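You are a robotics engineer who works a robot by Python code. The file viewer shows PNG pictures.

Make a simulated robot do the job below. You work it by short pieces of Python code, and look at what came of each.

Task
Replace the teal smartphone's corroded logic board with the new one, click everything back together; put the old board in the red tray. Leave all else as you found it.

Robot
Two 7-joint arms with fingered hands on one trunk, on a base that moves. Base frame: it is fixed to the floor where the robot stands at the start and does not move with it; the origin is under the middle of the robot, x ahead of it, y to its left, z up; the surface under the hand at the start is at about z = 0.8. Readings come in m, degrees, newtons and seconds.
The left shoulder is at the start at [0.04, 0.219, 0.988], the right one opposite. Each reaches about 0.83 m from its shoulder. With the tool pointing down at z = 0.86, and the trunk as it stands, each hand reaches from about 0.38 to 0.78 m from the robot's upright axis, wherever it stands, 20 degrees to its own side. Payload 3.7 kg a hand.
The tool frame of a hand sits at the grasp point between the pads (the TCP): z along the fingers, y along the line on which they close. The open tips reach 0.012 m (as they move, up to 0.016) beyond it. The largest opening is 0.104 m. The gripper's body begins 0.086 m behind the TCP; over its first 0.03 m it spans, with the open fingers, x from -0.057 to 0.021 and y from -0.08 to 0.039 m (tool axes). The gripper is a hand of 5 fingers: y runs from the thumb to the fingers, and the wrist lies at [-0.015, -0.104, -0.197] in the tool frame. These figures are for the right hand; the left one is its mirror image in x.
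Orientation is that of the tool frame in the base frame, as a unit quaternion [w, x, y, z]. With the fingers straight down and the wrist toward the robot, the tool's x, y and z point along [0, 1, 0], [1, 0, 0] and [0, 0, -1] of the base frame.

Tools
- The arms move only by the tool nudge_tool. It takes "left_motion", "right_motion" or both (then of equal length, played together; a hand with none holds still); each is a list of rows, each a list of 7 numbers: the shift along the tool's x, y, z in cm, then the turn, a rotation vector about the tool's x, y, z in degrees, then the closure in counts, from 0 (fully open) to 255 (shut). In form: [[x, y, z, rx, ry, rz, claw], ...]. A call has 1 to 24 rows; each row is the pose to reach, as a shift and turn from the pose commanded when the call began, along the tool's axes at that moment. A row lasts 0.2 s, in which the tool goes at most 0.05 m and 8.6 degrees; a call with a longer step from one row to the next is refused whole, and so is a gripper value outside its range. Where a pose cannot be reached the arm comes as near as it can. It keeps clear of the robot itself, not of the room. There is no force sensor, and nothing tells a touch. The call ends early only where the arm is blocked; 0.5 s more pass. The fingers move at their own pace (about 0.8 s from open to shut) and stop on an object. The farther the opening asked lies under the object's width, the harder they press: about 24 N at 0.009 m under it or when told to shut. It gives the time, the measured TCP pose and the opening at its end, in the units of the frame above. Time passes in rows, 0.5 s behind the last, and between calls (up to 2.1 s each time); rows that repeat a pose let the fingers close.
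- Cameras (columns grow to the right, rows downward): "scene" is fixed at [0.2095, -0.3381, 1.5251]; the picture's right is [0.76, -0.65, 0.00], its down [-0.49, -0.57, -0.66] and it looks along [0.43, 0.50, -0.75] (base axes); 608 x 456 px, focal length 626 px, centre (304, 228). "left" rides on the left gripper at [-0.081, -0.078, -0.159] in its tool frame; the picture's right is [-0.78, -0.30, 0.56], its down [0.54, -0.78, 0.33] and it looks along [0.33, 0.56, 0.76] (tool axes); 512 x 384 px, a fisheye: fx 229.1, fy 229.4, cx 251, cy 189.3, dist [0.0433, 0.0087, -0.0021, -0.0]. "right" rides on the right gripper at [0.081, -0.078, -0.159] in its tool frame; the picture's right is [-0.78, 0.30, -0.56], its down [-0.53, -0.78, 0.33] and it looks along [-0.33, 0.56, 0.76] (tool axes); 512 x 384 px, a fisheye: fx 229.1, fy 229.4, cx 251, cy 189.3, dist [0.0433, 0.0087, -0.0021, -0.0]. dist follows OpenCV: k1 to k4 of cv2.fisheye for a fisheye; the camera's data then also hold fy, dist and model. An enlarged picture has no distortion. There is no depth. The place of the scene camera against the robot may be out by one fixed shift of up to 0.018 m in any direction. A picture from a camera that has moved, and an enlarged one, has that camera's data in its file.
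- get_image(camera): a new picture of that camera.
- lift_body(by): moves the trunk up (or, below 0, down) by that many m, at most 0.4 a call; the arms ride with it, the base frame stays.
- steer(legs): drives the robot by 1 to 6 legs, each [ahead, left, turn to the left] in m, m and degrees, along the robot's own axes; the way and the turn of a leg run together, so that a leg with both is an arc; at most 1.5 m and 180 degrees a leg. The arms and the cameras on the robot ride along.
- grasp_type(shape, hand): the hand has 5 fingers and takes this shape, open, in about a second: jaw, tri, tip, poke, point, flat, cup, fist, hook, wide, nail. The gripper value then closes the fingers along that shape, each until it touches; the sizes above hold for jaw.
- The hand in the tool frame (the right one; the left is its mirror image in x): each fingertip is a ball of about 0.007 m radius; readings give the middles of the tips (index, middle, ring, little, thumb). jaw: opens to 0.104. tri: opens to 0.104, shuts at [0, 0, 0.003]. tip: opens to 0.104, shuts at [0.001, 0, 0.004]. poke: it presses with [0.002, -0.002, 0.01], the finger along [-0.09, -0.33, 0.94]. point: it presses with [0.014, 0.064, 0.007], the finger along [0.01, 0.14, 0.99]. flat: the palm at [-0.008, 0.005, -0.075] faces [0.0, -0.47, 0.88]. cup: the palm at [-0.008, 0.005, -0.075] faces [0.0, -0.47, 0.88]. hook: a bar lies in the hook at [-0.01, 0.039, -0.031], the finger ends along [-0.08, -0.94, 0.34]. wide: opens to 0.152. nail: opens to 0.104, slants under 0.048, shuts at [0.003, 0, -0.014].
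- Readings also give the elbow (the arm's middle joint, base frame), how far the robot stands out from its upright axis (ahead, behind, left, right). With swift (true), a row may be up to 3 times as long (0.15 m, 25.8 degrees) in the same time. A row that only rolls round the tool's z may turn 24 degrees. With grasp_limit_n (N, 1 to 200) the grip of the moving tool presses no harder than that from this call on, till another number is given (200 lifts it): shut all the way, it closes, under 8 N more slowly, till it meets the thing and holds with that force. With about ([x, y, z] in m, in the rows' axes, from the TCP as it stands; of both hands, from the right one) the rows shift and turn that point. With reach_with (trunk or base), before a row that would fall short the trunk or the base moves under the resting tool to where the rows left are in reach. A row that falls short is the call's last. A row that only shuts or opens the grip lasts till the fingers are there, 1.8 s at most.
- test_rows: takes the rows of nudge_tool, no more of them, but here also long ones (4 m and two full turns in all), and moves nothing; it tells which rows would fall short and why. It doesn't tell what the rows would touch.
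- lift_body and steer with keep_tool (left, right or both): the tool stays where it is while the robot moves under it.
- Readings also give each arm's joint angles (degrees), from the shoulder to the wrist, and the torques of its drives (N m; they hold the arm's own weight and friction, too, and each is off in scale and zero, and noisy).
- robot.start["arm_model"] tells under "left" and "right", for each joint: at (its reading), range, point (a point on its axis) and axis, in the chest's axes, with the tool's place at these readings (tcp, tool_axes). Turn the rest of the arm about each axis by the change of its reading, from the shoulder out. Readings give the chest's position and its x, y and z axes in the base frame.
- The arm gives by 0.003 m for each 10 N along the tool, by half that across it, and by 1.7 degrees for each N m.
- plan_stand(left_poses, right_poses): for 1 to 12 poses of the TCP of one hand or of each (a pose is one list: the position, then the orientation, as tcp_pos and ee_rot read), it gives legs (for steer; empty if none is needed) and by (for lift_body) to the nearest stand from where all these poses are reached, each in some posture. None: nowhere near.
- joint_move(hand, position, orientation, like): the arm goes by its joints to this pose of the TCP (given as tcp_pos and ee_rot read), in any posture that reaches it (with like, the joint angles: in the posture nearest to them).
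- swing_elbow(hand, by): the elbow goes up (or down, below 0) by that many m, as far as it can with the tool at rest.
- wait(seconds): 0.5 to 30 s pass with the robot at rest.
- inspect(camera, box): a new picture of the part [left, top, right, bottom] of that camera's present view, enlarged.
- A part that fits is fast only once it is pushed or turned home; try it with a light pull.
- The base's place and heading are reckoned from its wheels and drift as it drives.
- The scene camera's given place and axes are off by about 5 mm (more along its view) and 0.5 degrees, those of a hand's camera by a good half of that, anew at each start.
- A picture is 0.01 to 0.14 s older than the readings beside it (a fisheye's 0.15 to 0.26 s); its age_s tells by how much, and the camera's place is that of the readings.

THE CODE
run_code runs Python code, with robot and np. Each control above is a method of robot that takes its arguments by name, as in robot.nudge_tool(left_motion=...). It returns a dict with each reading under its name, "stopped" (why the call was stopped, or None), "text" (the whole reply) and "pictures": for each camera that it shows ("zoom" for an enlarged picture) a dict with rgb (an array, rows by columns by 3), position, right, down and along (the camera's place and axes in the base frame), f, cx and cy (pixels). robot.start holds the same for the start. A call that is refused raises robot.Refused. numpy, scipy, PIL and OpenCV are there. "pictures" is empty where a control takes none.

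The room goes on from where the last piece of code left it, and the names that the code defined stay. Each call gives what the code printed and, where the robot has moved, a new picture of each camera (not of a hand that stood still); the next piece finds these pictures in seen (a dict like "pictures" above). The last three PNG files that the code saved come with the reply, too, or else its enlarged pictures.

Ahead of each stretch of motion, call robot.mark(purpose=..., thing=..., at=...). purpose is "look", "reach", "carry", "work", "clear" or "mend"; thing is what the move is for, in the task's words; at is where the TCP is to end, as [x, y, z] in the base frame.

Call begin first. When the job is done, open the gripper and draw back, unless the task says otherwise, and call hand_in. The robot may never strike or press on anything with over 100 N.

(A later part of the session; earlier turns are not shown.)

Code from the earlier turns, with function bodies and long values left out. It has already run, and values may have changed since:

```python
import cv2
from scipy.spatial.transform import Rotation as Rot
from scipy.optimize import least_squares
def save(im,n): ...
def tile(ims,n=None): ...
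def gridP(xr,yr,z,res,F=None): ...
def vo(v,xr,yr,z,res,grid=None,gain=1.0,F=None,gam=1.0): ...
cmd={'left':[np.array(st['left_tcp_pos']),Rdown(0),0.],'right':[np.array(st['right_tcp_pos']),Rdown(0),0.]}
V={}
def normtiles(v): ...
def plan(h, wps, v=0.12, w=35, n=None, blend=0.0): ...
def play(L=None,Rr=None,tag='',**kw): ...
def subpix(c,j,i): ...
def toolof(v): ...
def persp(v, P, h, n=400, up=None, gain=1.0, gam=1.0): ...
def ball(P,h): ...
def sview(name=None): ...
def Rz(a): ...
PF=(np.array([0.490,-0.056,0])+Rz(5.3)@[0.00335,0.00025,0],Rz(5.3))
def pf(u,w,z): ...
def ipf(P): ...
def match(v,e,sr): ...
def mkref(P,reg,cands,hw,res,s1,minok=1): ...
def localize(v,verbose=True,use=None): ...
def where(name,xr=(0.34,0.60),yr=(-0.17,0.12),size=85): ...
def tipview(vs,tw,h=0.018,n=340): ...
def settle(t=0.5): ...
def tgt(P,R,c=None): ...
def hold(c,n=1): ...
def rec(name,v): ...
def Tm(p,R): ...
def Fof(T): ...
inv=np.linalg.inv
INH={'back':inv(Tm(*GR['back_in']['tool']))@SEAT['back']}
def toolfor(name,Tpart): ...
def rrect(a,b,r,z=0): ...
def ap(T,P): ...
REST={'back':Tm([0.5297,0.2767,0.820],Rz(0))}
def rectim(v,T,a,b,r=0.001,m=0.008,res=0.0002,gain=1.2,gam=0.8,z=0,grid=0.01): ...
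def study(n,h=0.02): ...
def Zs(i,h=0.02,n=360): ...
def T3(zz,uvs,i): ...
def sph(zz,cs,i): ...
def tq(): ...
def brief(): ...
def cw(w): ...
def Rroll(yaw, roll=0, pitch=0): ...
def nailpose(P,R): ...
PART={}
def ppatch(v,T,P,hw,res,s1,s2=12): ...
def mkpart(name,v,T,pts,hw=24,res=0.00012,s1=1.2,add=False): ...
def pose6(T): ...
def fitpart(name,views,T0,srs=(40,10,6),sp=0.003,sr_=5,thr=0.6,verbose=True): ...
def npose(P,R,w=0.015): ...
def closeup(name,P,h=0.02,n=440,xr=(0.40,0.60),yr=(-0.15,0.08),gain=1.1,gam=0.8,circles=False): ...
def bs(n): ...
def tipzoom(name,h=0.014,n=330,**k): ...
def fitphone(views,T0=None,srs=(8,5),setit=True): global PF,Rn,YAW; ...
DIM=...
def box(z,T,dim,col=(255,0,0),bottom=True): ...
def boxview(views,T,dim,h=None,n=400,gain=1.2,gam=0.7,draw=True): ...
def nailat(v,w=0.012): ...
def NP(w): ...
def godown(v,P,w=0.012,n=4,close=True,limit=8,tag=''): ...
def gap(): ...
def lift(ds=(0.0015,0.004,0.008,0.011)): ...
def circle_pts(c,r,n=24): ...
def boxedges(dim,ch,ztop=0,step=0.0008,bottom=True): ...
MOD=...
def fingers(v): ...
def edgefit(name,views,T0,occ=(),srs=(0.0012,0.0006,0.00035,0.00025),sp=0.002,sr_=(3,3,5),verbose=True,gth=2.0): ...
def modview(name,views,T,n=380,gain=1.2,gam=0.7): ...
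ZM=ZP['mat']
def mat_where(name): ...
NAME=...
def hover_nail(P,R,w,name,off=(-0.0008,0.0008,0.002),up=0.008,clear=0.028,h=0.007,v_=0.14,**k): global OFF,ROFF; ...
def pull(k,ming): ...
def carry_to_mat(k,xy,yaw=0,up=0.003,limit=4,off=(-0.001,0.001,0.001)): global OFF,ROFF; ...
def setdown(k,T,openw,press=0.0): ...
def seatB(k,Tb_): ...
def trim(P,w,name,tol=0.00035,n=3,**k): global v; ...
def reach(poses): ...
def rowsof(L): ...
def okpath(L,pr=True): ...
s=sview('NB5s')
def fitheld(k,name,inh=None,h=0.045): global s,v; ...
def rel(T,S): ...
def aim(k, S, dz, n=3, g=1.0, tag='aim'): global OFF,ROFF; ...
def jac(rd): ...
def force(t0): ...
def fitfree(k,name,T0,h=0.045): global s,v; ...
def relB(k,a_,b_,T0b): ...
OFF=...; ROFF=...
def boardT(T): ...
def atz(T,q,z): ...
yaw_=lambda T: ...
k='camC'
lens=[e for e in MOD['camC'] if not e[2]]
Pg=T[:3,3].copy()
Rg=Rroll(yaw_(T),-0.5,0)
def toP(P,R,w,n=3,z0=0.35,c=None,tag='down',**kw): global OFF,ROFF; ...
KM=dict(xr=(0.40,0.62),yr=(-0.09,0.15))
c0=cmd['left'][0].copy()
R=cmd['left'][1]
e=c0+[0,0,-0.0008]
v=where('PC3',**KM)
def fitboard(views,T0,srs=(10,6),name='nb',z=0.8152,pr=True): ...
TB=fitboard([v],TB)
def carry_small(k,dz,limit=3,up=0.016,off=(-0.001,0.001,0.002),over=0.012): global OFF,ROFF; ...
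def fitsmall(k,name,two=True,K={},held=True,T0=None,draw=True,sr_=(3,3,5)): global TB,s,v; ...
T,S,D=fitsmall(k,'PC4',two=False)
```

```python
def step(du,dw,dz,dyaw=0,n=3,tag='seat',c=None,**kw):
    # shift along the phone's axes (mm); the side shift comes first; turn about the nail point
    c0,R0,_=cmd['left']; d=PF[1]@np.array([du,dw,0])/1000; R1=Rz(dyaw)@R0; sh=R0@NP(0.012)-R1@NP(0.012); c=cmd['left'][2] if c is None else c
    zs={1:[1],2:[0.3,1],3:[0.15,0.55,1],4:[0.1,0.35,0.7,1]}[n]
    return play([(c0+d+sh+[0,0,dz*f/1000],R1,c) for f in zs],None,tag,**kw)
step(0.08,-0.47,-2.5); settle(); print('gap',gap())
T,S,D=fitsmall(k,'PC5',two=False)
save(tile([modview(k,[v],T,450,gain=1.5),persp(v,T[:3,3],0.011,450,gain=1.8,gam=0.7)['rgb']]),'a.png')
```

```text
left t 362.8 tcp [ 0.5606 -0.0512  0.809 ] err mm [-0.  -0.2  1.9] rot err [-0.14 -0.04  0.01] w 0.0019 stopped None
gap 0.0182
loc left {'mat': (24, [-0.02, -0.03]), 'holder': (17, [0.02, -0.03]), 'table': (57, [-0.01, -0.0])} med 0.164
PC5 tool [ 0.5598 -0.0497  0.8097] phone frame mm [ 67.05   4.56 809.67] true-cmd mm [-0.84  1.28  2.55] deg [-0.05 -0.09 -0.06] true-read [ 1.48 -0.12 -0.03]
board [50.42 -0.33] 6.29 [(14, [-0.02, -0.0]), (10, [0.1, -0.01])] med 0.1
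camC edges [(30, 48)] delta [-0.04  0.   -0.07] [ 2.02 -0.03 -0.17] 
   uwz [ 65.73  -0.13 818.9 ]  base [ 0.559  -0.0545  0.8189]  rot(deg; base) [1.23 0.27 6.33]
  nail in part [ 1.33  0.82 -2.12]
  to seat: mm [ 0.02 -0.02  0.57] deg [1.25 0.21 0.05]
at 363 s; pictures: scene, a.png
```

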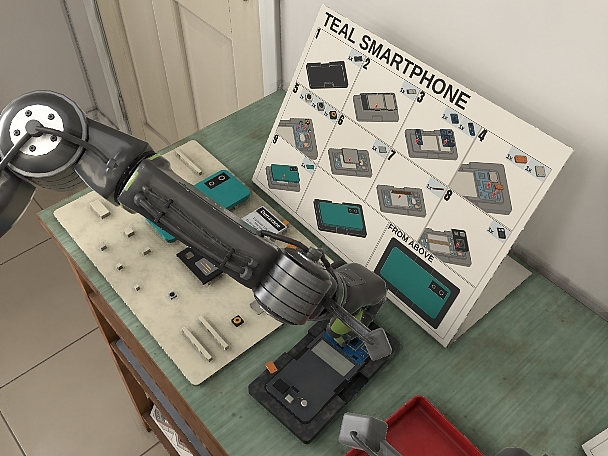

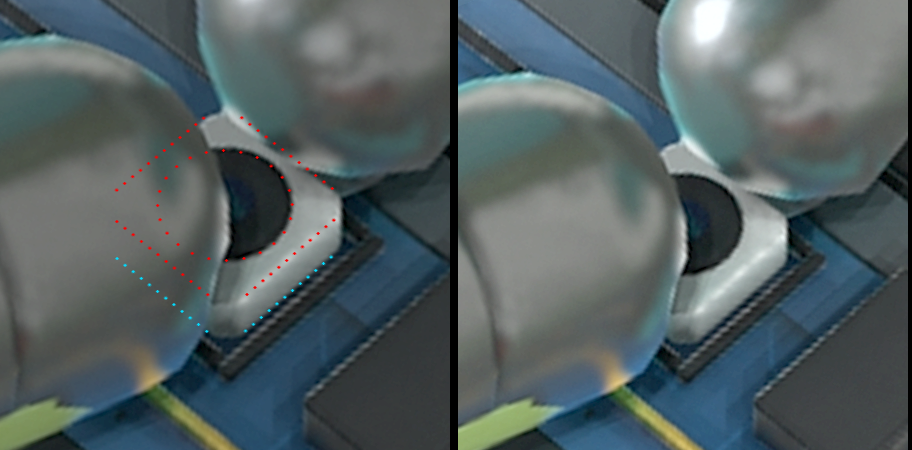

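```python
c0,R,_=cmd['left']; e=c0+[0,0,-0.0006]; c=cw(0.0085)
L=[(e,R,255),(e,R,c)]
play(L,None,'set camC')
robot.mark(purpose='clear',thing=NAME[k],at=list(e+[0,0,0.01]))
play([(e+[0,0,z],R,c) for z in(0.003,0.009)],None,'up'); settle()
T,S,D=fitsmall(k,'PC6',two=False,held=False,T0=S,sr_=(1,1,5))
save(tile([modview(k,[v],T,450,gain=1.5),persp(v,T[:3,3],0.011,450,gain=1.8,gam=0.7)['rgb']]),'a.png')
```

```text
left t 364.5 tcp [ 0.5599 -0.0501  0.8085] err mm [-0.7  0.9  2. ] rot err [-0.14 -0.04  0.01] w 0.0078 stopped None
left t 365.4 tcp [ 0.5603 -0.0512  0.8168] err mm [-0.3 -0.2  1.3] rot err [0.01 0.13 0.01] w 0.0096 stopped None
loc left {'mat': (25, [-0.03, -0.05]), 'holder': (16, [-0.02, -0.09]), 'table': (58, [0.01, 0.02])} med 0.148
PC6 tool [ 0.559  -0.0499  0.8168] phone frame mm [ 66.27   4.49 816.77] true-cmd mm [-1.6   1.13  1.26] deg [ 0.07  0.07 -0.09] true-read [-1.29  1.52  0.27]
board [49.9  -0.12] 6.27 [(17, [-0.02, -0.02]), (14, [0.01, -0.01])] med 0.11
camC edges [(45, 61)] delta [-0.52  0.23 -0.08] [-0.01  0.2  -1.66] 
   uwz [ 65.15   0.08 818.32]  base [ 0.5584 -0.0544  0.8183]  rot(deg; base) [-0.02  0.2   4.62]
  to seat: mm [-0.04 -0.03  0.  ] deg [-0.01  0.2  -1.64]
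at 366 s; pictures: scene, left, a.png
```

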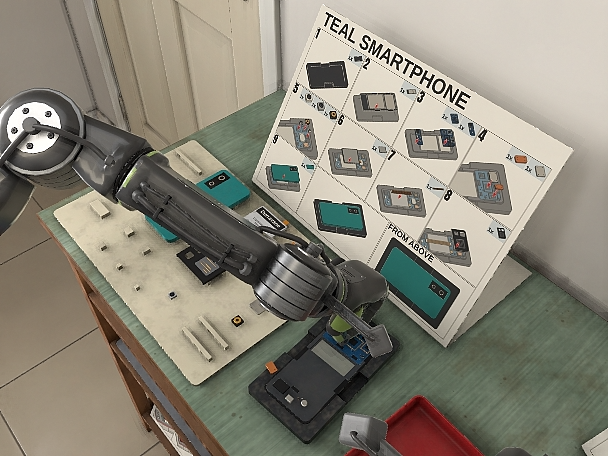

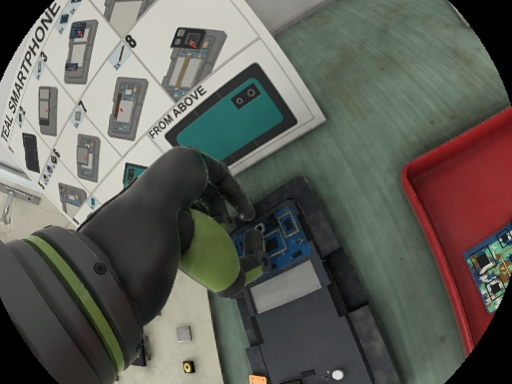

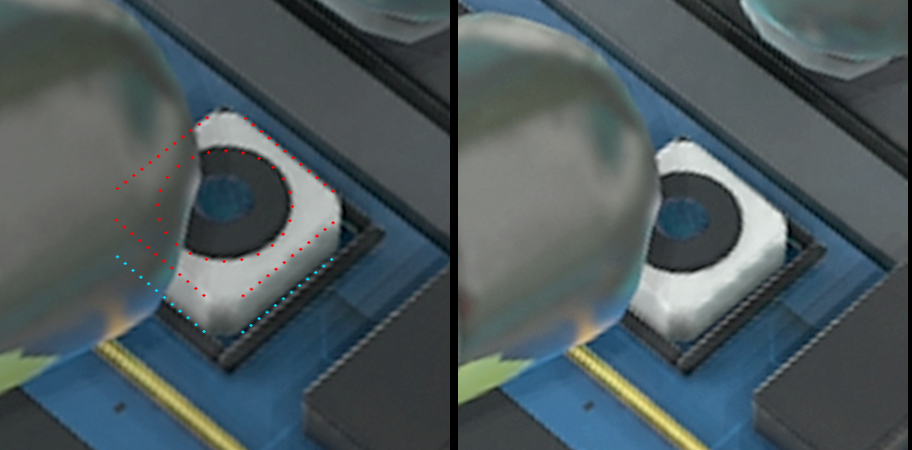

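```python
k='shA'; Rg=Rroll(yaw_(REST[k])-90,-0.5,0); Pg=REST[k][:3,3].copy(); Pg[2]=ZM+0.0006
robot.mark(purpose='reach',thing=NAME[k],at=list(npose(Pg,Rg,0.022)))
KM=dict(xr=(0.38,0.61),yr=(-0.10,0.15))
v=hover_nail(Pg,Rg,0.022,'PA1',off=(-0.0003,0.0005,0.0015),up=0.008,clear=0.02,h=0.005,**KM)
v.cover(ball(Pg,0.02),50); normtiles(v); s=sview('PA1s'); s.cover(ball(Pg,0.02),60); normtiles(s)
T=atz(edgefit(k,[v],REST[k],fingers(v),sp=0.001,sr_=(0.5,0.5,3)),v,ZM+DIM[k][2]+0.0001); print(pose6(T)); REST[k]=T
Pg=T[:3,3].copy(); Pg[2]=ZM+0.0006
toP(Pg,Rg,0.022); settle(); brief()
v=where('PA2',**KM); print('nail err',(nailat(v,0.022)-Pg)*1000); v.cover(ball(Pg,0.02),50); normtiles(v); s=sview('PA2s'); s.cover(ball(Pg,0.02),60); normtiles(s)
save(modview(k,[s,v],T,450,gain=1.3),'a.png')
```

```text
left t 369.7 tcp [0.4872 0.0706 0.8049] err mm [-2.3  2.4  2.1] rot err [ 0.14 -0.18  0.18] w 0.0222 stopped None
  z 0.8047 cmd 0.8028 idx [-0.003   0.018  -0.0135] th [-0.0029 -0.0182 -0.0149] tq [15.08 -0.48  8.97  0.18  0.55  0.62 -0.01]
loc left {'mat': (27, [0.03, 0.0]), 'holder': (20, [0.08, -0.45]), 'table': (80, [-0.0, 0.01])} med 0.177
PA1 tool [0.4875 0.0695 0.8058] phone frame mm [  7.77 130.73 805.82] true-cmd mm [-2.01  1.24  3.  ] deg [ 0.06 -0.12 -0.01] true-read [ 0.31 -0.92  1.12]
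nail err mm [-1.73  0.73  6.49]
shA edges [(84, 110)] delta [-0.4  -0.26 -0.65] [-0.07  0.23  0.22] 
   uwz [  5.75 130.02 807.57]  base [0.4856 0.0686 0.8076]  rot(deg; base) [-0.06  0.23  0.01]
uwz [  5.46 130.39 808.22]  base [0.4852 0.0689 0.8082]  rot(deg; base) [0.   0.   0.01]
left t 371.2 tcp [0.4891 0.0681 0.7984] err mm [-1.4  0.5  2.1] rot err [ 0.1  -0.35  0.2 ] w 0.0222 stopped None
  z 0.7983 cmd 0.7963 idx [-0.003   0.018  -0.0135] th [-0.0029 -0.0182 -0.0149] tq [15.27  0.11  8.74  0.29  0.56  0.59 -0.01]
loc left {'mat': (26, [0.0, -0.0]), 'holder': (22, [0.11, -0.33]), 'table': (62, [-0.0, 0.02])} med 0.146
PA2 tool [0.4894 0.068  0.7995] phone frame mm [  9.45 129.06 799.5 ] true-cmd mm [-1.14  0.42  3.18] deg [ 0.03 -0.29  0.15] true-read [0.46 0.01 1.2 ]
nail err [ 0.8432 -0.8256  0.1745]
at 372 s; pictures: scene, left, a.png
```

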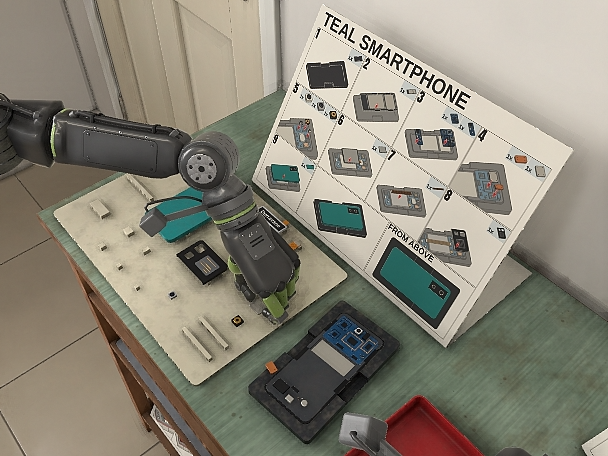

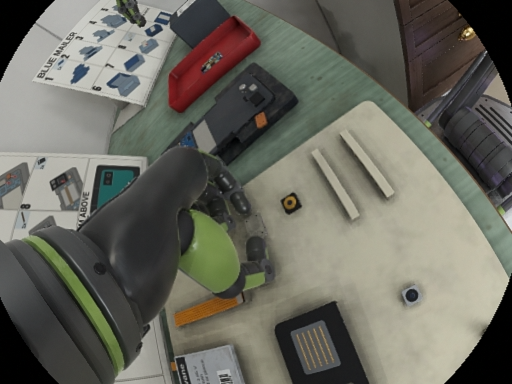

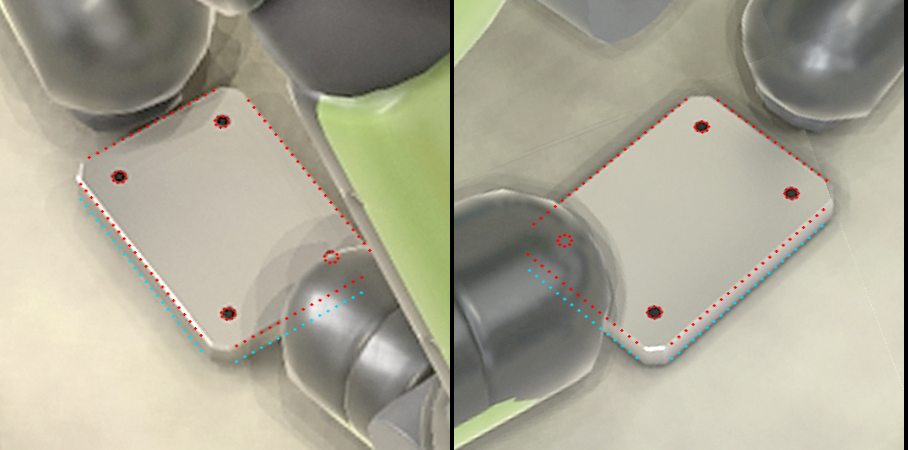

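```python
c0,R,c=cmd['left']; e=c0+[0,0,-0.0003]
play([(e,R,c),(e,R,255)],None,'pinch shA',grasp_limit_n=3); settle(); brief(); print('gap',gap())
def inhand_mat(k,name,two=True,zt=None):
    global v,s
    v=where(name,**KM); P=REST[k][:3,3]; v.cover(ball(P,0.02),50); normtiles(v); s=sview(name+'s'); s.cover(ball(P,0.02),60); normtiles(s)
    T=edgefit(k,[s,v] if two else [v],REST[k],fingers(v),sp=0.001,sr_=(1,1,5))
    if not two: T=atz(T,v,zt or ZM+DIM[k][2]+0.0001)
    INH[k]=inv(Tm(*toolof(v)))@T; q=ap(inv(T),nailat(v,DIM[k][1]))*1000; print('nail in part',q); save(modview(k,[s,v],T,450,gain=1.3),'a.png'); return T,q
T,q=inhand_mat(k,'PA3')
if 0.0305<gap()<0.0345 and q[2]<-1.2 and abs(q[0])<2.5:
    carry_small(k,0.0025,off=(-0.001,0.0018,0.002)); T,S,D=fitsmall(k,'PA4')
```

```text
left t 372.7 tcp [0.4891 0.0679 0.7979] err mm [-1.4  0.3  1.9] rot err [ 0.1  -0.23  0.2 ] w 0.0172 stopped None
  z 0.7979 cmd 0.796 idx [-0.0022  0.0166 -0.013 ] th [-0.0024 -0.0172 -0.0157] tq [14.29 -0.16  8.13  0.22  0.41  0.44 -0.07]
gap 0.0338
loc left {'mat': (27, [0.01, 0.03]), 'holder': (22, [0.07, -0.37]), 'table': (77, [-0.01, 0.02])} med 0.14
PA3 tool [0.4894 0.0678 0.7992] phone frame mm [  9.45 128.82 799.25] true-cmd mm [-1.12  0.17  3.23] deg [ 0.01 -0.3   0.16] true-read [ 0.28 -0.04  1.35]
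shA edges [(100, 109), (78, 104)] delta [ 0.19 -1.    0.04] [0.3  0.4  0.37] 
   uwz [  5.55 129.38 808.26]  base [0.4854 0.0679 0.8083]  rot(deg; base) [0.3  0.4  0.38]
nail in part [ 0.6809 -0.0863 -1.8121]
11 every row is in reach left fingertips at the last pose, as now bent (base frame): [[0.545, -0.075, 0.824], [0.555, -0.054, 0.863],
left t 376.0 tcp [ 0.5476 -0.0595  0.8109] err mm [0.2 1.2 1.8] rot err [-0.08  0.16  0.12] w 0.0169 stopped None
gap 0.0338
loc left {'mat': (47, [-0.01, 0.02]), 'holder': (29, [0.04, -0.15]), 'table': (90, [-0.01, 0.0])} med 0.114
PA4 tool [ 0.547  -0.0586  0.8116] phone frame mm [ 53.37  -2.97 811.57] true-cmd mm [-0.43  2.03  2.44] deg [0.04 0.16 0.08] true-read [-0.63  0.95  0.57]
board [49.9  -0.08] 6.32 [(17, [-0.07, -0.02]), (18, [0.07, -0.0])] med 0.14
shA edges [(107, 116), (106, 108)] delta [ 0.   -0.07 -0.33] [ 0.82 -1.72  0.16] 
   uwz [ 49.39  -2.83 820.23]  base [ 0.543  -0.0589  0.8202]  rot(deg; base) [ 0.82 -1.51  6.61]
  nail in part [ 0.37 -0.04 -1.5 ]
  to seat: mm [0.61 0.06 2.63] deg [ 0.73 -1.55  0.29]
at 376 s; pictures: scene, left, a.png
```

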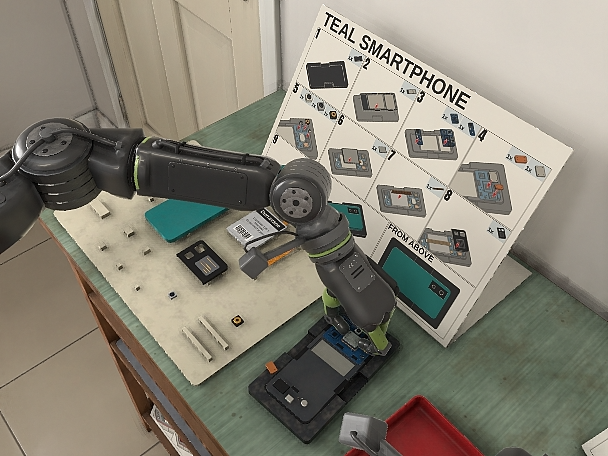

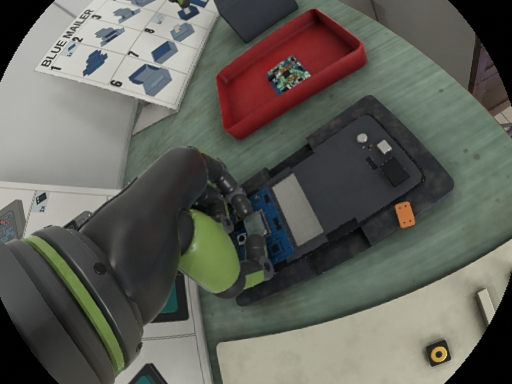

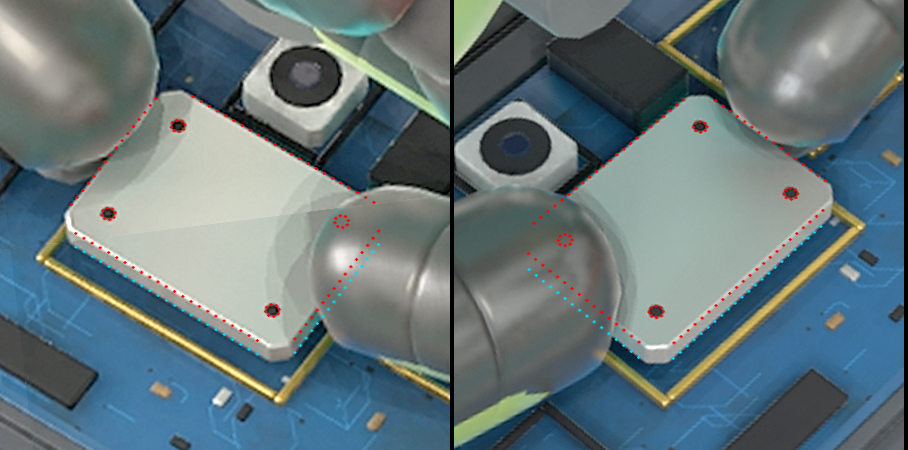

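```python
step(-0.6,-0.05,-2.0,dyaw=-0.2); settle(); print('gap',gap())
T,S,D=fitsmall(k,'PA5')
```

```text
left t 377.3 tcp [ 0.5463 -0.0602  0.8084] err mm [-0.5  0.6  1.3] rot err [-0.07  0.16 -0.13] w 0.0169 stopped None
gap 0.0338
loc left {'mat': (48, [0.03, 0.01]), 'holder': (32, [0.03, -0.16]), 'table': (89, [-0.0, 0.02])} med 0.131
PA5 tool [ 0.5459 -0.0594  0.8097] phone frame mm [ 52.23  -3.63 809.73] true-cmd mm [-0.91  1.38  2.6 ] deg [ 0.08  0.18 -0.25] true-read [-0.19  0.87  1.53]
board [49.81  0.03] 6.4 [(13, [-0.06, -0.1]), (15, [0.01, 0.0])] med 0.14
shA edges [(76, 109), (99, 107)] delta [0.06 0.02 0.13] [ 0.19 -0.57  0.02] 
   uwz [ 48.31  -3.44 818.52]  base [ 0.542  -0.0597  0.8185]  rot(deg; base) [ 1.07 -2.05  6.09]
  nail in part [ 0.3  -0.07 -1.63]
  to seat: mm [-0.39 -0.65  0.92] deg [ 0.95 -2.1  -0.31]
at 378 s; pictures: scene, a.png
```

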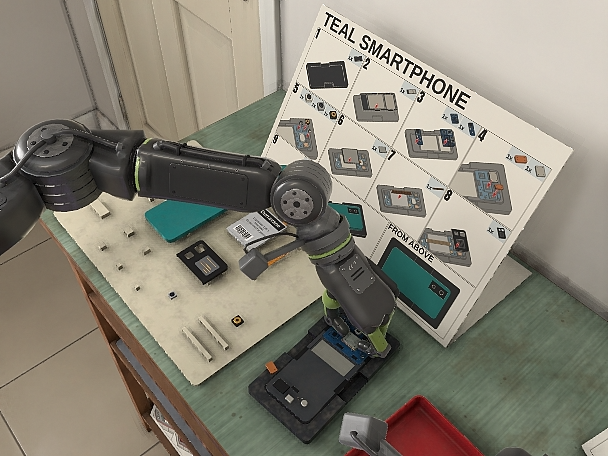

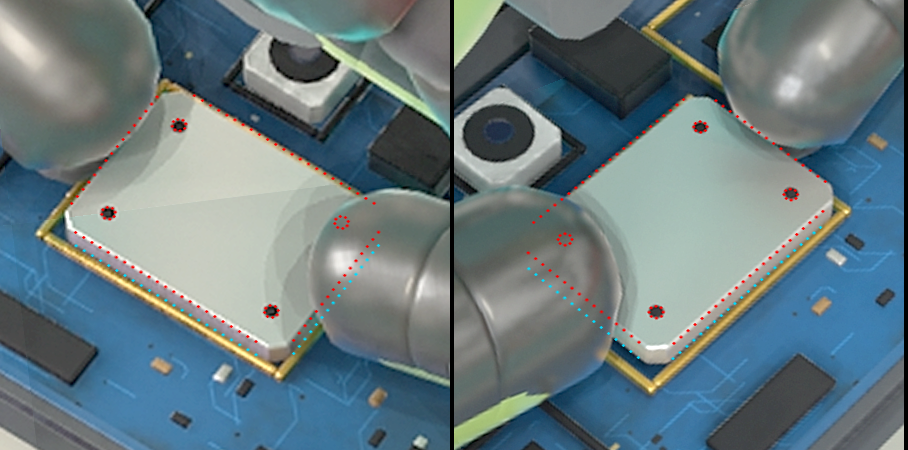

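```python
step(0.35,0.65,-0.3,n=2); settle(); print('gap',gap())
T,S,D=fitsmall(k,'PA6')
```

```text
left t 378.6 tcp [ 0.5471 -0.0587  0.8088] err mm [0.  1.4 2. ] rot err [-0.07  0.16 -0.13] w 0.017 stopped None
gap 0.0338
loc left {'mat': (47, [0.0, 0.02]), 'holder': (29, [0.02, -0.18]), 'table': (77, [-0.0, 0.01])} med 0.124
PA6 tool [ 0.5455 -0.059   0.8095] phone frame mm [ 51.88  -3.13 809.5 ] true-cmd mm [-1.59  1.16  2.68] deg [ 0.04  0.16 -0.26] true-read [-1.59 -0.36  0.8 ]
board [49.78  0.33] 6.45 [(13, [-0.06, -0.12]), (13, [-0.02, 0.02])] med 0.16
shA edges [(94, 116), (102, 105)] delta [-0.01 -0.08  0.11] [-0.44  3.22  0.05] 
   uwz [ 47.95  -3.01 818.39]  base [ 0.5416 -0.0593  0.8184]  rot(deg; base) [0.41 1.13 6.15]
  nail in part [ 0.41  0.03 -1.71]
  to seat: mm [-0.72 -0.52  0.79] deg [ 0.47  1.11 -0.3 ]
at 379 s; pictures: scene, a.png
```

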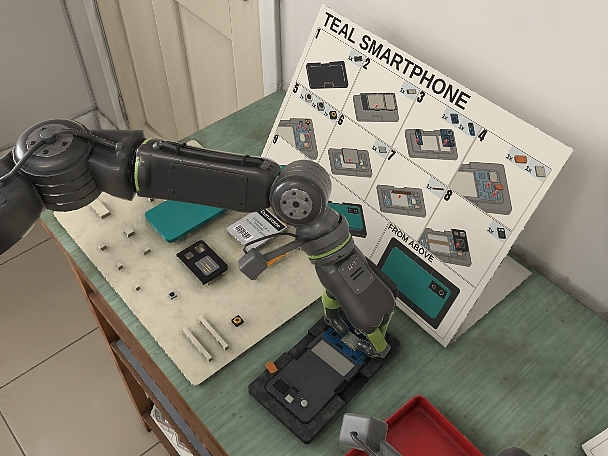

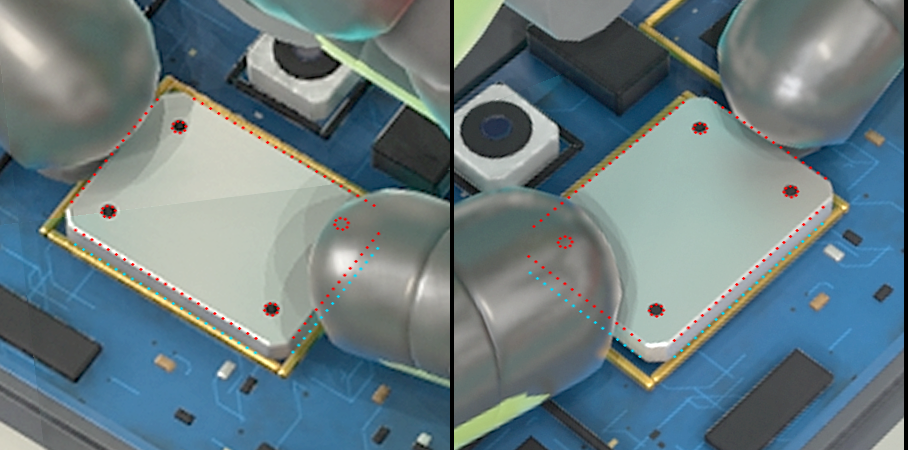

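```python
c0,R,c=cmd['left']; d=PF[1]@np.array([0.00075,0.00055,0])
play([(c0+d*0.3+[0,0,0.0008],R,255),(c0+d+[0,0,0.0008],R,255),(c0+d+[0,0,-0.0002],R,255)],None,'seat'); settle(); print('gap',gap())
T,S,D=fitsmall(k,'PA7')
```

```text
left t 379.8 tcp [ 0.5469 -0.0591  0.808 ] err mm [-0.9  0.4  1.4] rot err [ 0.04  0.17 -0.13] w 0.0173 stopped None
gap 0.0338
loc left {'mat': (46, [0.01, 0.03]), 'holder': (29, [0.04, -0.17]), 'table': (77, [0.01, 0.01])} med 0.125
PA7 tool [ 0.5462 -0.0587  0.8097] phone frame mm [ 52.59  -2.93 809.69] true-cmd mm [-1.6   0.8   3.07] deg [ 0.09  0.17 -0.26] true-read [-0.71  0.4   1.69]
board [49.85  0.32] 6.52 [(15, [-0.05, -0.05]), (15, [0.03, 0.01])] med 0.16
shA edges [(108, 116), (104, 106)] delta [-0.01 -0.08 -0.13] [ 0.14 -2.31 -0.04] 
   uwz [ 48.63  -2.91 818.45]  base [ 0.5423 -0.0591  0.8184]  rot(deg; base) [ 0.73 -1.17  6.11]
  nail in part [ 0.35  0.11 -1.6 ]
  to seat: mm [-0.11 -0.41  0.85] deg [ 0.66 -1.21 -0.41]
at 380 s; pictures: scene, a.png
```

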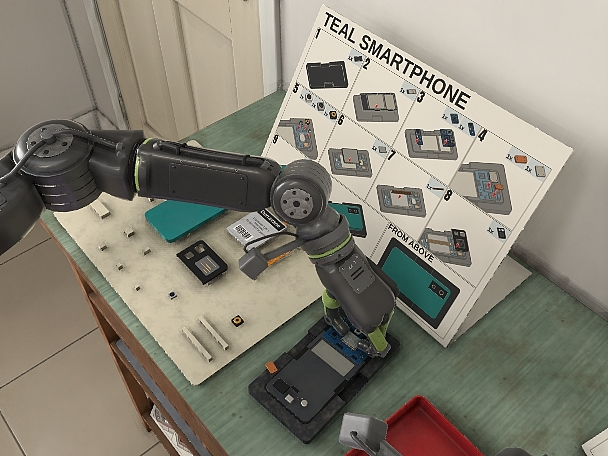

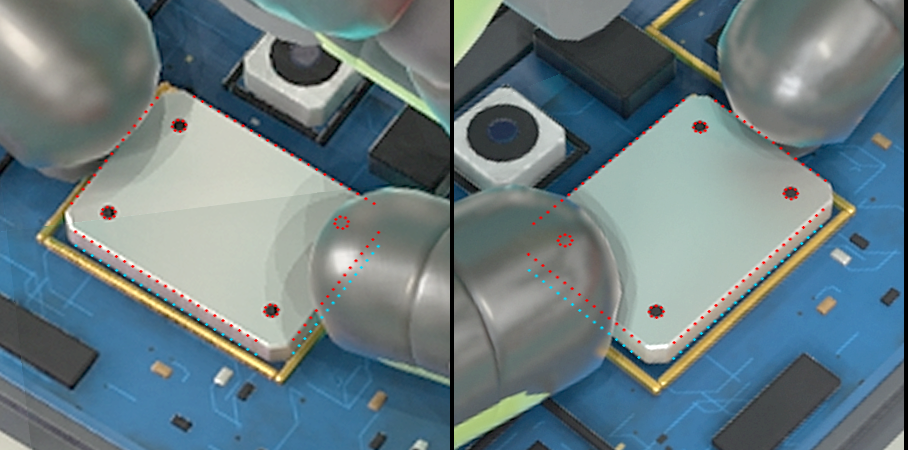

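```python
step(0.05,0.45,-0.9,dyaw=0.25,n=2); settle(); print('gap',gap())
T,S,D=fitsmall(k,'PA8')
```

```text
left t 381.1 tcp [ 0.5471 -0.0589  0.8078] err mm [-0.7  0.1  2.1] rot err [0.14 0.41 0.07] w 0.0174 stopped None
gap 0.0338
loc left {'mat': (48, [-0.02, 0.02]), 'holder': (28, [0.07, -0.17]), 'table': (90, [-0.0, 0.01])} med 0.124
PA8 tool [ 0.5465 -0.0585  0.8095] phone frame mm [ 52.9   -2.81 809.46] true-cmd mm [-1.3   0.48  3.74] deg [0.09 0.29 0.01] true-read [-0.61  0.36  1.66]
board [49.86  0.35] 6.54 [(14, [-0.05, -0.11]), (15, [0.03, 0.03])] med 0.17
shA edges [(106, 116), (105, 106)] delta [-0.02 -0.07  0.06] [ 0.15 -0.04  0.1 ] 
   uwz [ 48.94  -2.9  818.29]  base [ 0.5426 -0.059   0.8183]  rot(deg; base) [ 0.89 -1.08  6.73]
  nail in part [ 0.37  0.18 -1.66]
  to seat: mm [ 0.18 -0.43  0.69] deg [ 0.83 -1.13  0.19]
at 382 s; pictures: scene, a.png
```

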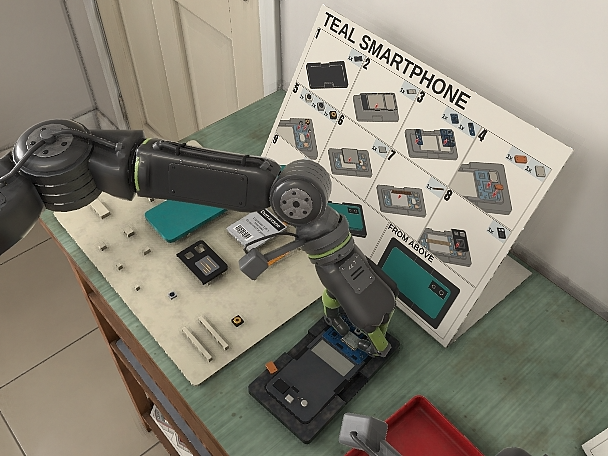

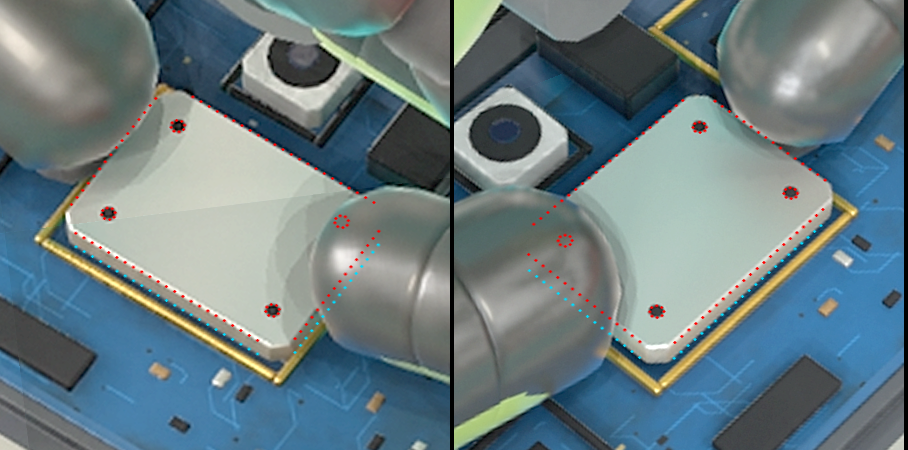

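```python
step(-0.1,0.7,0.3,n=2); settle(); print('gap',gap())
T,S,D=fitsmall(k,'PA9')
```

```text
left t 382.0 tcp [ 0.547  -0.0588  0.8078] err mm [-0.6 -0.5  1.8] rot err [0.03 0.4  0.07] w 0.0173 stopped None
gap 0.0327
loc left {'mat': (48, [-0.02, 0.03]), 'holder': (28, [0.05, -0.16]), 'table': (91, [0.0, 0.01])} med 0.122
PA9 tool [ 0.5463 -0.0584  0.8095] phone frame mm [ 52.78  -2.66 809.49] true-cmd mm [-1.26 -0.07  3.46] deg [0.06 0.28 0.01] true-read [-0.65  0.39  1.69]
board [49.85  0.37] 6.56 [(15, [-0.06, -0.07]), (14, [0.03, 0.02])] med 0.17
shA edges [(98, 102), (101, 101)] delta [ 0.02 -0.11 -0.01] [ 0.12 -0.16 -0.02] 
   uwz [ 48.84  -2.85 818.31]  base [ 0.5425 -0.059   0.8183]  rot(deg; base) [ 1.   -1.24  6.72]
  nail in part [ 0.35  0.28 -1.65]
  to seat: mm [ 0.09 -0.41  0.71] deg [ 0.93 -1.3   0.15]
at 383 s; pictures: scene, a.png
```

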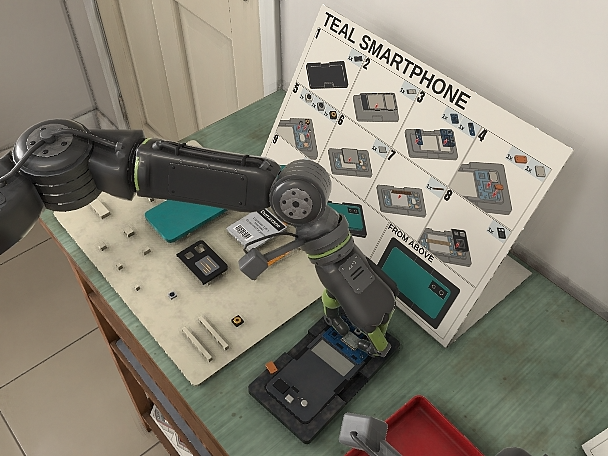

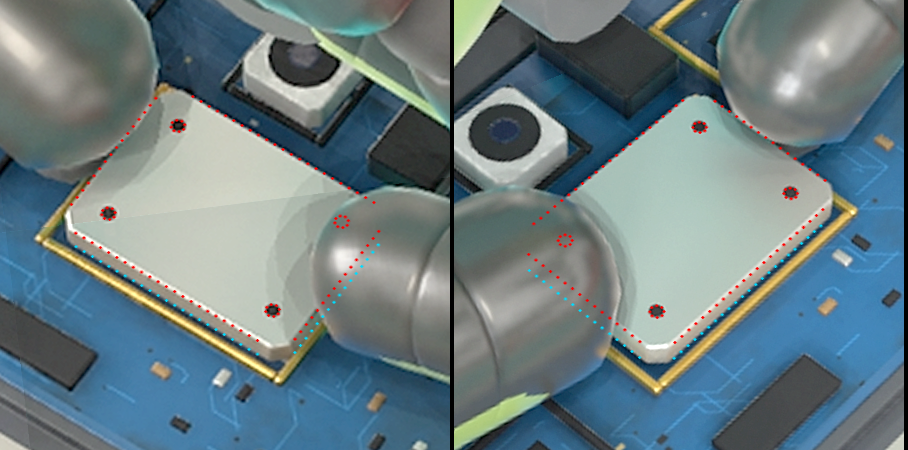

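```python
c0,R,_=cmd['left']; c=cw(0.0215); e=c0+[0,0,0.0006]
play([(e,R,255),(e,R,c)],None,'set shA')
robot.mark(purpose='clear',thing=NAME[k],at=list(e+[0,0,0.006]))
play([(e+[0,0,z],R,c) for z in(0.002,0.006)],None,'up'); settle()
T,S,D=fitsmall(k,'PA10',held=False,T0=S)
```

```text
left t 383.4 tcp [ 0.5463 -0.0562  0.809 ] err mm [-1.3  2.1  2.4] rot err [0.14 0.41 0.07] w 0.0213 stopped None
left t 384.3 tcp [ 0.5469 -0.0582  0.8148] err mm [-0.7  0.1  2.2] rot err [0.14 0.41 0.07] w 0.0221 stopped None
loc left {'mat': (50, [-0.04, 0.03]), 'holder': (30, [0.04, -0.1]), 'table': (91, [-0.0, 0.0])} med 0.125
PA10 tool [ 0.5469 -0.0573  0.8153] phone frame mm [ 53.48  -1.6  815.25] true-cmd mm [-0.68  1.06  2.63] deg [ 0.15  0.27 -0.  ] true-read [0.03 1.02 0.45]
board [49.84  0.32] 6.51 [(18, [-0.04, -0.08]), (21, [0.0, 0.01])] med 0.14
shA edges [(44, 76), (45, 66)] delta [-0.93 -0.56  1.49] [ 8.18 -6.99  3.31] 
   uwz [ 47.82  -3.02 819.09]  base [ 0.5415 -0.0593  0.8191]  rot(deg; base) [ 8.58 -6.51  9.85]
  to seat: mm [-0.92 -0.51  1.49] deg [ 8.18 -6.98  3.36]
at 385 s; pictures: scene, left, a.png
```

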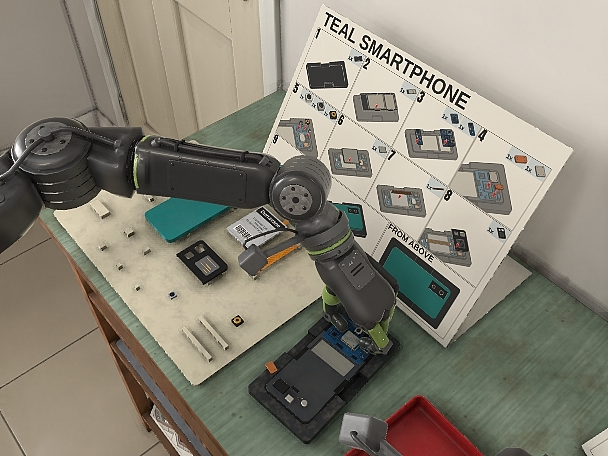

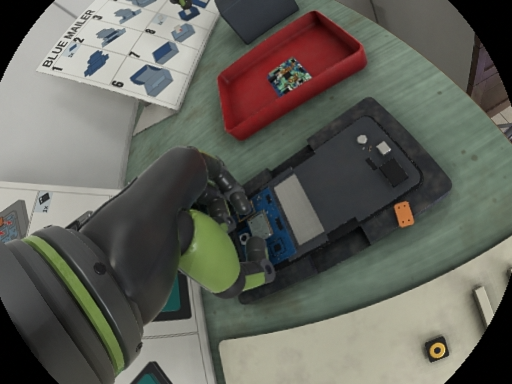

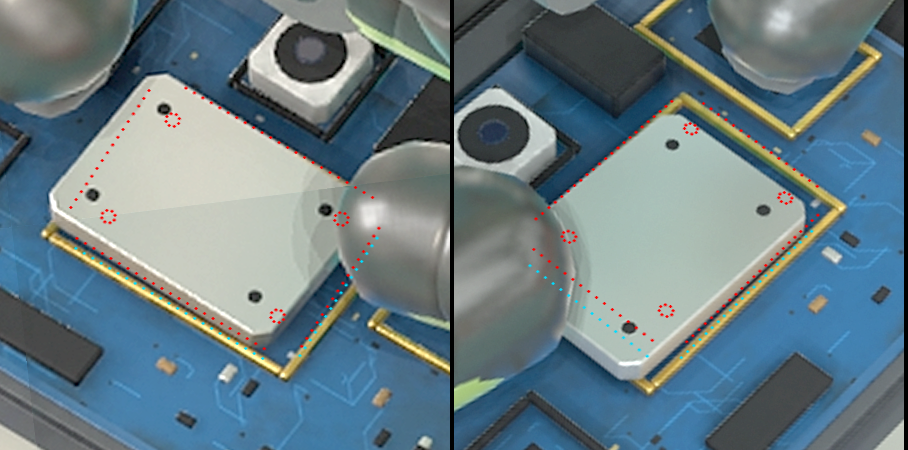

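```python
T0=S@Tm([0,0.0015,0.0006],np.eye(3))
T=edgefit(k,[s,v],T0,fingers(v),sp=0.001,sr_=(3,3,3)); D=rel(T,S); save(modview(k,[s,v],T,450,gain=1.5),'a.png'); print('nail uw rel seat',ap(inv(S),nailat(v,0.022))*1000,'gap',gap()); brief()
```

```text
shA edges [(128, 134), (109, 112)] delta [ 0.04  0.2  -0.08] [ 2.54 -0.61 -0.44] 
   uwz [ 48.76  -0.81 818.12]  base [ 0.5422 -0.057   0.8181]  rot(deg; base) [ 2.57 -0.46  6.06]
  to seat: mm [0.04 1.7  0.52] deg [ 2.54 -0.61 -0.44]
nail uw rel seat [1.4686 1.0005 4.8317] gap 0.0374
  z 0.8148 cmd 0.8126 idx [-0.0026  0.0191 -0.0138] th [-0.0034 -0.0183 -0.0146] tq [16.9   0.39  8.    0.07  0.5   0.67 -0.06]
at 385 s; pictures: a.png
```

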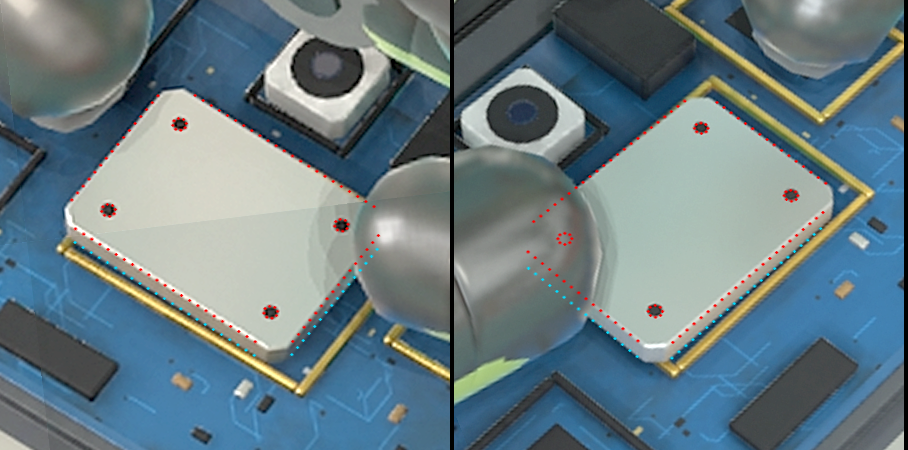

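```python
robot.mark(purpose='work',thing=NAME[k]+': push it into its frame',at=list(cmd['left'][0]+[0,-0.004,-0.005]))
c0,R,c=cmd['left']; pw=lambda du,dw,dz:c0+PF[1]@np.array([du,dw,dz])/1000
play([(pw(-0.6,0,-2.5),R,c),(pw(-1,-0.4,-5.0),R,c),(pw(-1,-2.2,-5.1),R,c),(pw(-1,-4.0,-5.1),R,c)],None,'nudge shA'); settle()
T,S,D=fitsmall(k,'PA11',held=False,T0=S@Tm([0,0.0003,0.0002],np.eye(3))); print('nail uw rel seat',ap(inv(S),nailat(v,0.022))*1000)
```

```text
left t 386.0 tcp [ 0.5454 -0.0603  0.8083] err mm [-1.6  2.1  0.8] rot err [0.14 0.41 0.07] w 0.0225 stopped None
loc left {'mat': (41, [-0.01, 0.04]), 'holder': (29, [0.0, -0.14]), 'table': (76, [0.0, 0.01])} med 0.139
PA11 tool [ 0.546  -0.061   0.8098] phone frame mm [ 52.15  -5.16 809.77] true-cmd mm [-1.05  1.46  2.24] deg [0.15 0.23 0.  ] true-read [ 0.39 -0.46  1.77]
board [49.81 -0.28] 6.49 [(14, [-0.08, -0.03]), (14, [0.02, 0.0])] med 0.16
shA edges [(70, 90), (98, 108)] delta [-0.55 -0.8   1.02] [ 1.37 -2.46  0.15] 
   uwz [ 48.19  -3.01 818.82]  base [ 0.5418 -0.0592  0.8188]  rot(deg; base) [ 1.51 -2.38  6.66]
  to seat: mm [-0.52  0.1   1.22] deg [ 1.37 -2.46  0.17]
nail uw rel seat [ 0.1439 -1.9556 -0.6565]
at 386 s; pictures: scene, left, a.png
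```

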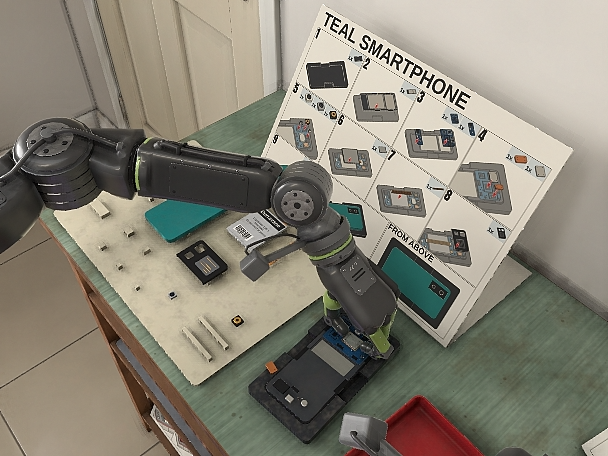

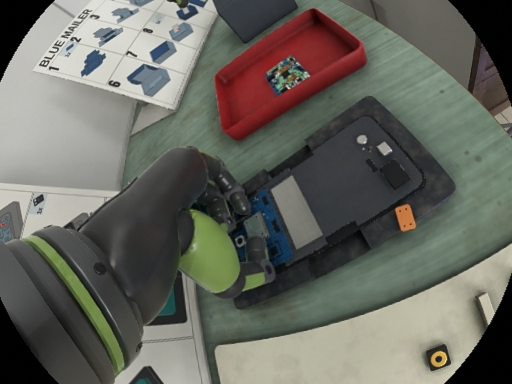

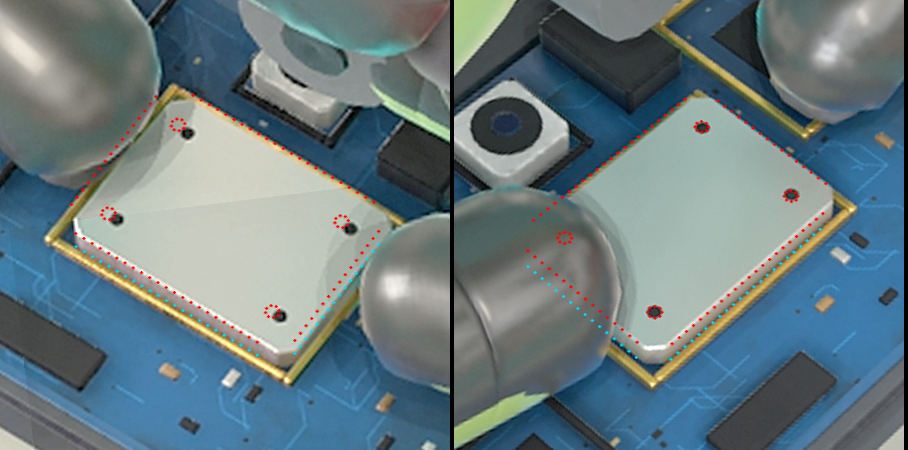

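```python
import io,contextlib,re
def edgefit_ms(k,views,T0s,occ,**kw):
    best=None
    for T0 in T0s:
        f=io.StringIO()
        with contextlib.redirect_stdout(f): T=edgefit(k,views,T0,occ,**kw)
        m=re.findall(r'\((\d+), (\d+)\)',f.getvalue()); sc=sum(int(a) for a,b in m)
        if best is None or sc>best[0]: best=(sc,T,m)
    print(k,'best',best[2]); return best[1]
def starts(S,d=0.0005,zs=(0,)): return [S@Tm([a,b,z],np.eye(3)) for a,b in((0,0),(d,0),(-d,0),(0,d),(0,-d)) for z in zs]
T=edgefit_ms(k,[s,v],starts(S),fingers(v),sp=0.001,sr_=(3,3,3),srs=(0.0008,0.0005,0.00035,0.00025)); D=rel(T,S); save(modview(k,[s,v],T,450,gain=1.5),'a.png')
```

```text
shA best [('72', '91'), ('99', '108')]
  to seat: mm [-0.52  0.09  1.22] deg [ 1.37 -2.46  0.16]
at 386 s; pictures: a.png
```

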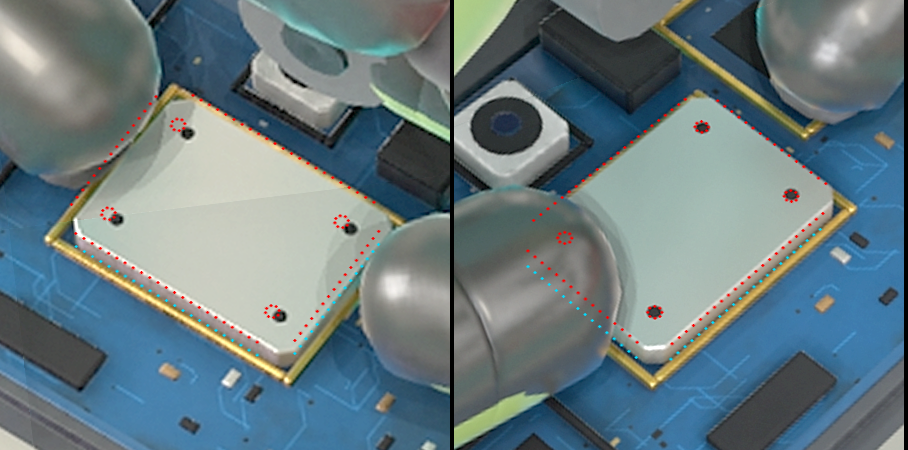

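```python
HOLES={}
for kk in('shA','shB'):
    Pts=np.array([P for P,t,f in MOD[kk] if not f]); HOLES[kk]=[Pts[(np.sign(Pts[:,0])==i)&(np.sign(Pts[:,1])==j)].mean(0) for i in(-1,1) for j in(-1,1)]
print(HOLES)
def holefit(k,views,T0,occ=(),sr=0.0016,sig=(0.002,0.002,0.002,4,4,8)):
    ob=[]
    for qi,q in enumerate(views):
        for H in HOLES[k]:
            Tq=Tm(ap(T0,H),T0[:3,:3]); X=Tq[:3,3]; d=q.p-X; d/=np.linalg.norm(d)
            if any((c-X)@d>0 and np.linalg.norm(np.cross(c-X,d))<r+0.0003 for c,r in occ): continue
            res=0.00005; m=sr+0.001; im=vo(q,(-m,m),(-m,m),0,res,None,1.0,Fof(Tq),1.0).astype(np.float32).mean(2); n=im.shape[0]
            yy,xx=np.mgrid[-17:18,-17:18]; tp=cv2.GaussianBlur((np.hypot(yy,xx)>9).astype(np.float32),(0,0),2)
            cc=cv2.matchTemplate(im,tp,cv2.TM_CCOEFF_NORMED); j,i=np.unravel_index(np.argmax(cc),cc.shape)
            if cc[j,i]<0.8 or j in(0,cc.shape[0]-1) or i in(0,cc.shape[1]-1): continue
            dj,di=subpix(cc,j,i); g=gridP((-m,m),(-m,m),0,res,Fof(Tq)); Y=g[j+17,i+17]+dj*(g[1,0]-g[0,0])+di*(g[0,1]-g[0,0]); dd=Y-q.p; ob.append((qi,H,q.p,dd/np.linalg.norm(dd)))
    mk=lambda x:T0@Tm(x[:3],Rot.from_rotvec(x[3:]).as_matrix()); sg=np.array([*sig[:3],*np.radians(sig[3:])])
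    rs=lambda x:np.array([np.cross(ap(mk(x),H)-p,d) for _,H,p,d in ob])
    if len(ob)<2: print('holes: too few'); return T0
    x=least_squares(lambda x:np.concatenate([rs(x).ravel()/0.00006,x/sg]),np.zeros(6),x_scale=1e-3,loss='soft_l1').x
    print(k,'holes',[o[0] for o in ob],np.round(np.linalg.norm(rs(x),axis=1)*1000,2)); return mk(x)
T=holefit(k,[s,v],S,fingers(v)); D=rel(T,S); save(modview(k,[s,v],T,450,gain=1.5),'a.png')
```

```text
{'shA': [array([-0.005, -0.008,  0.   ]), array([-0.005,  0.008,  0.   ]), array([ 0.005, -0.008,  0.   ]), array([0.005, 0.008, 0.   ])], 'shB': [array([-0.005, -0.002,  0.   ]), array([-0.005,  0.002,  0.   ]), array([ 0.005, -0.002,  0.   ]), array([0.005, 0.002, 0.   ])]}
shA holes [0, 0, 0, 0, 1, 1, 1] [0.05 0.03 0.03 0.02 0.03 0.06 0.05]
  to seat: mm [-0.06 -0.46  0.15] deg [-0.01 -0.26 -0.2 ]
at 386 s; pictures: a.png
```

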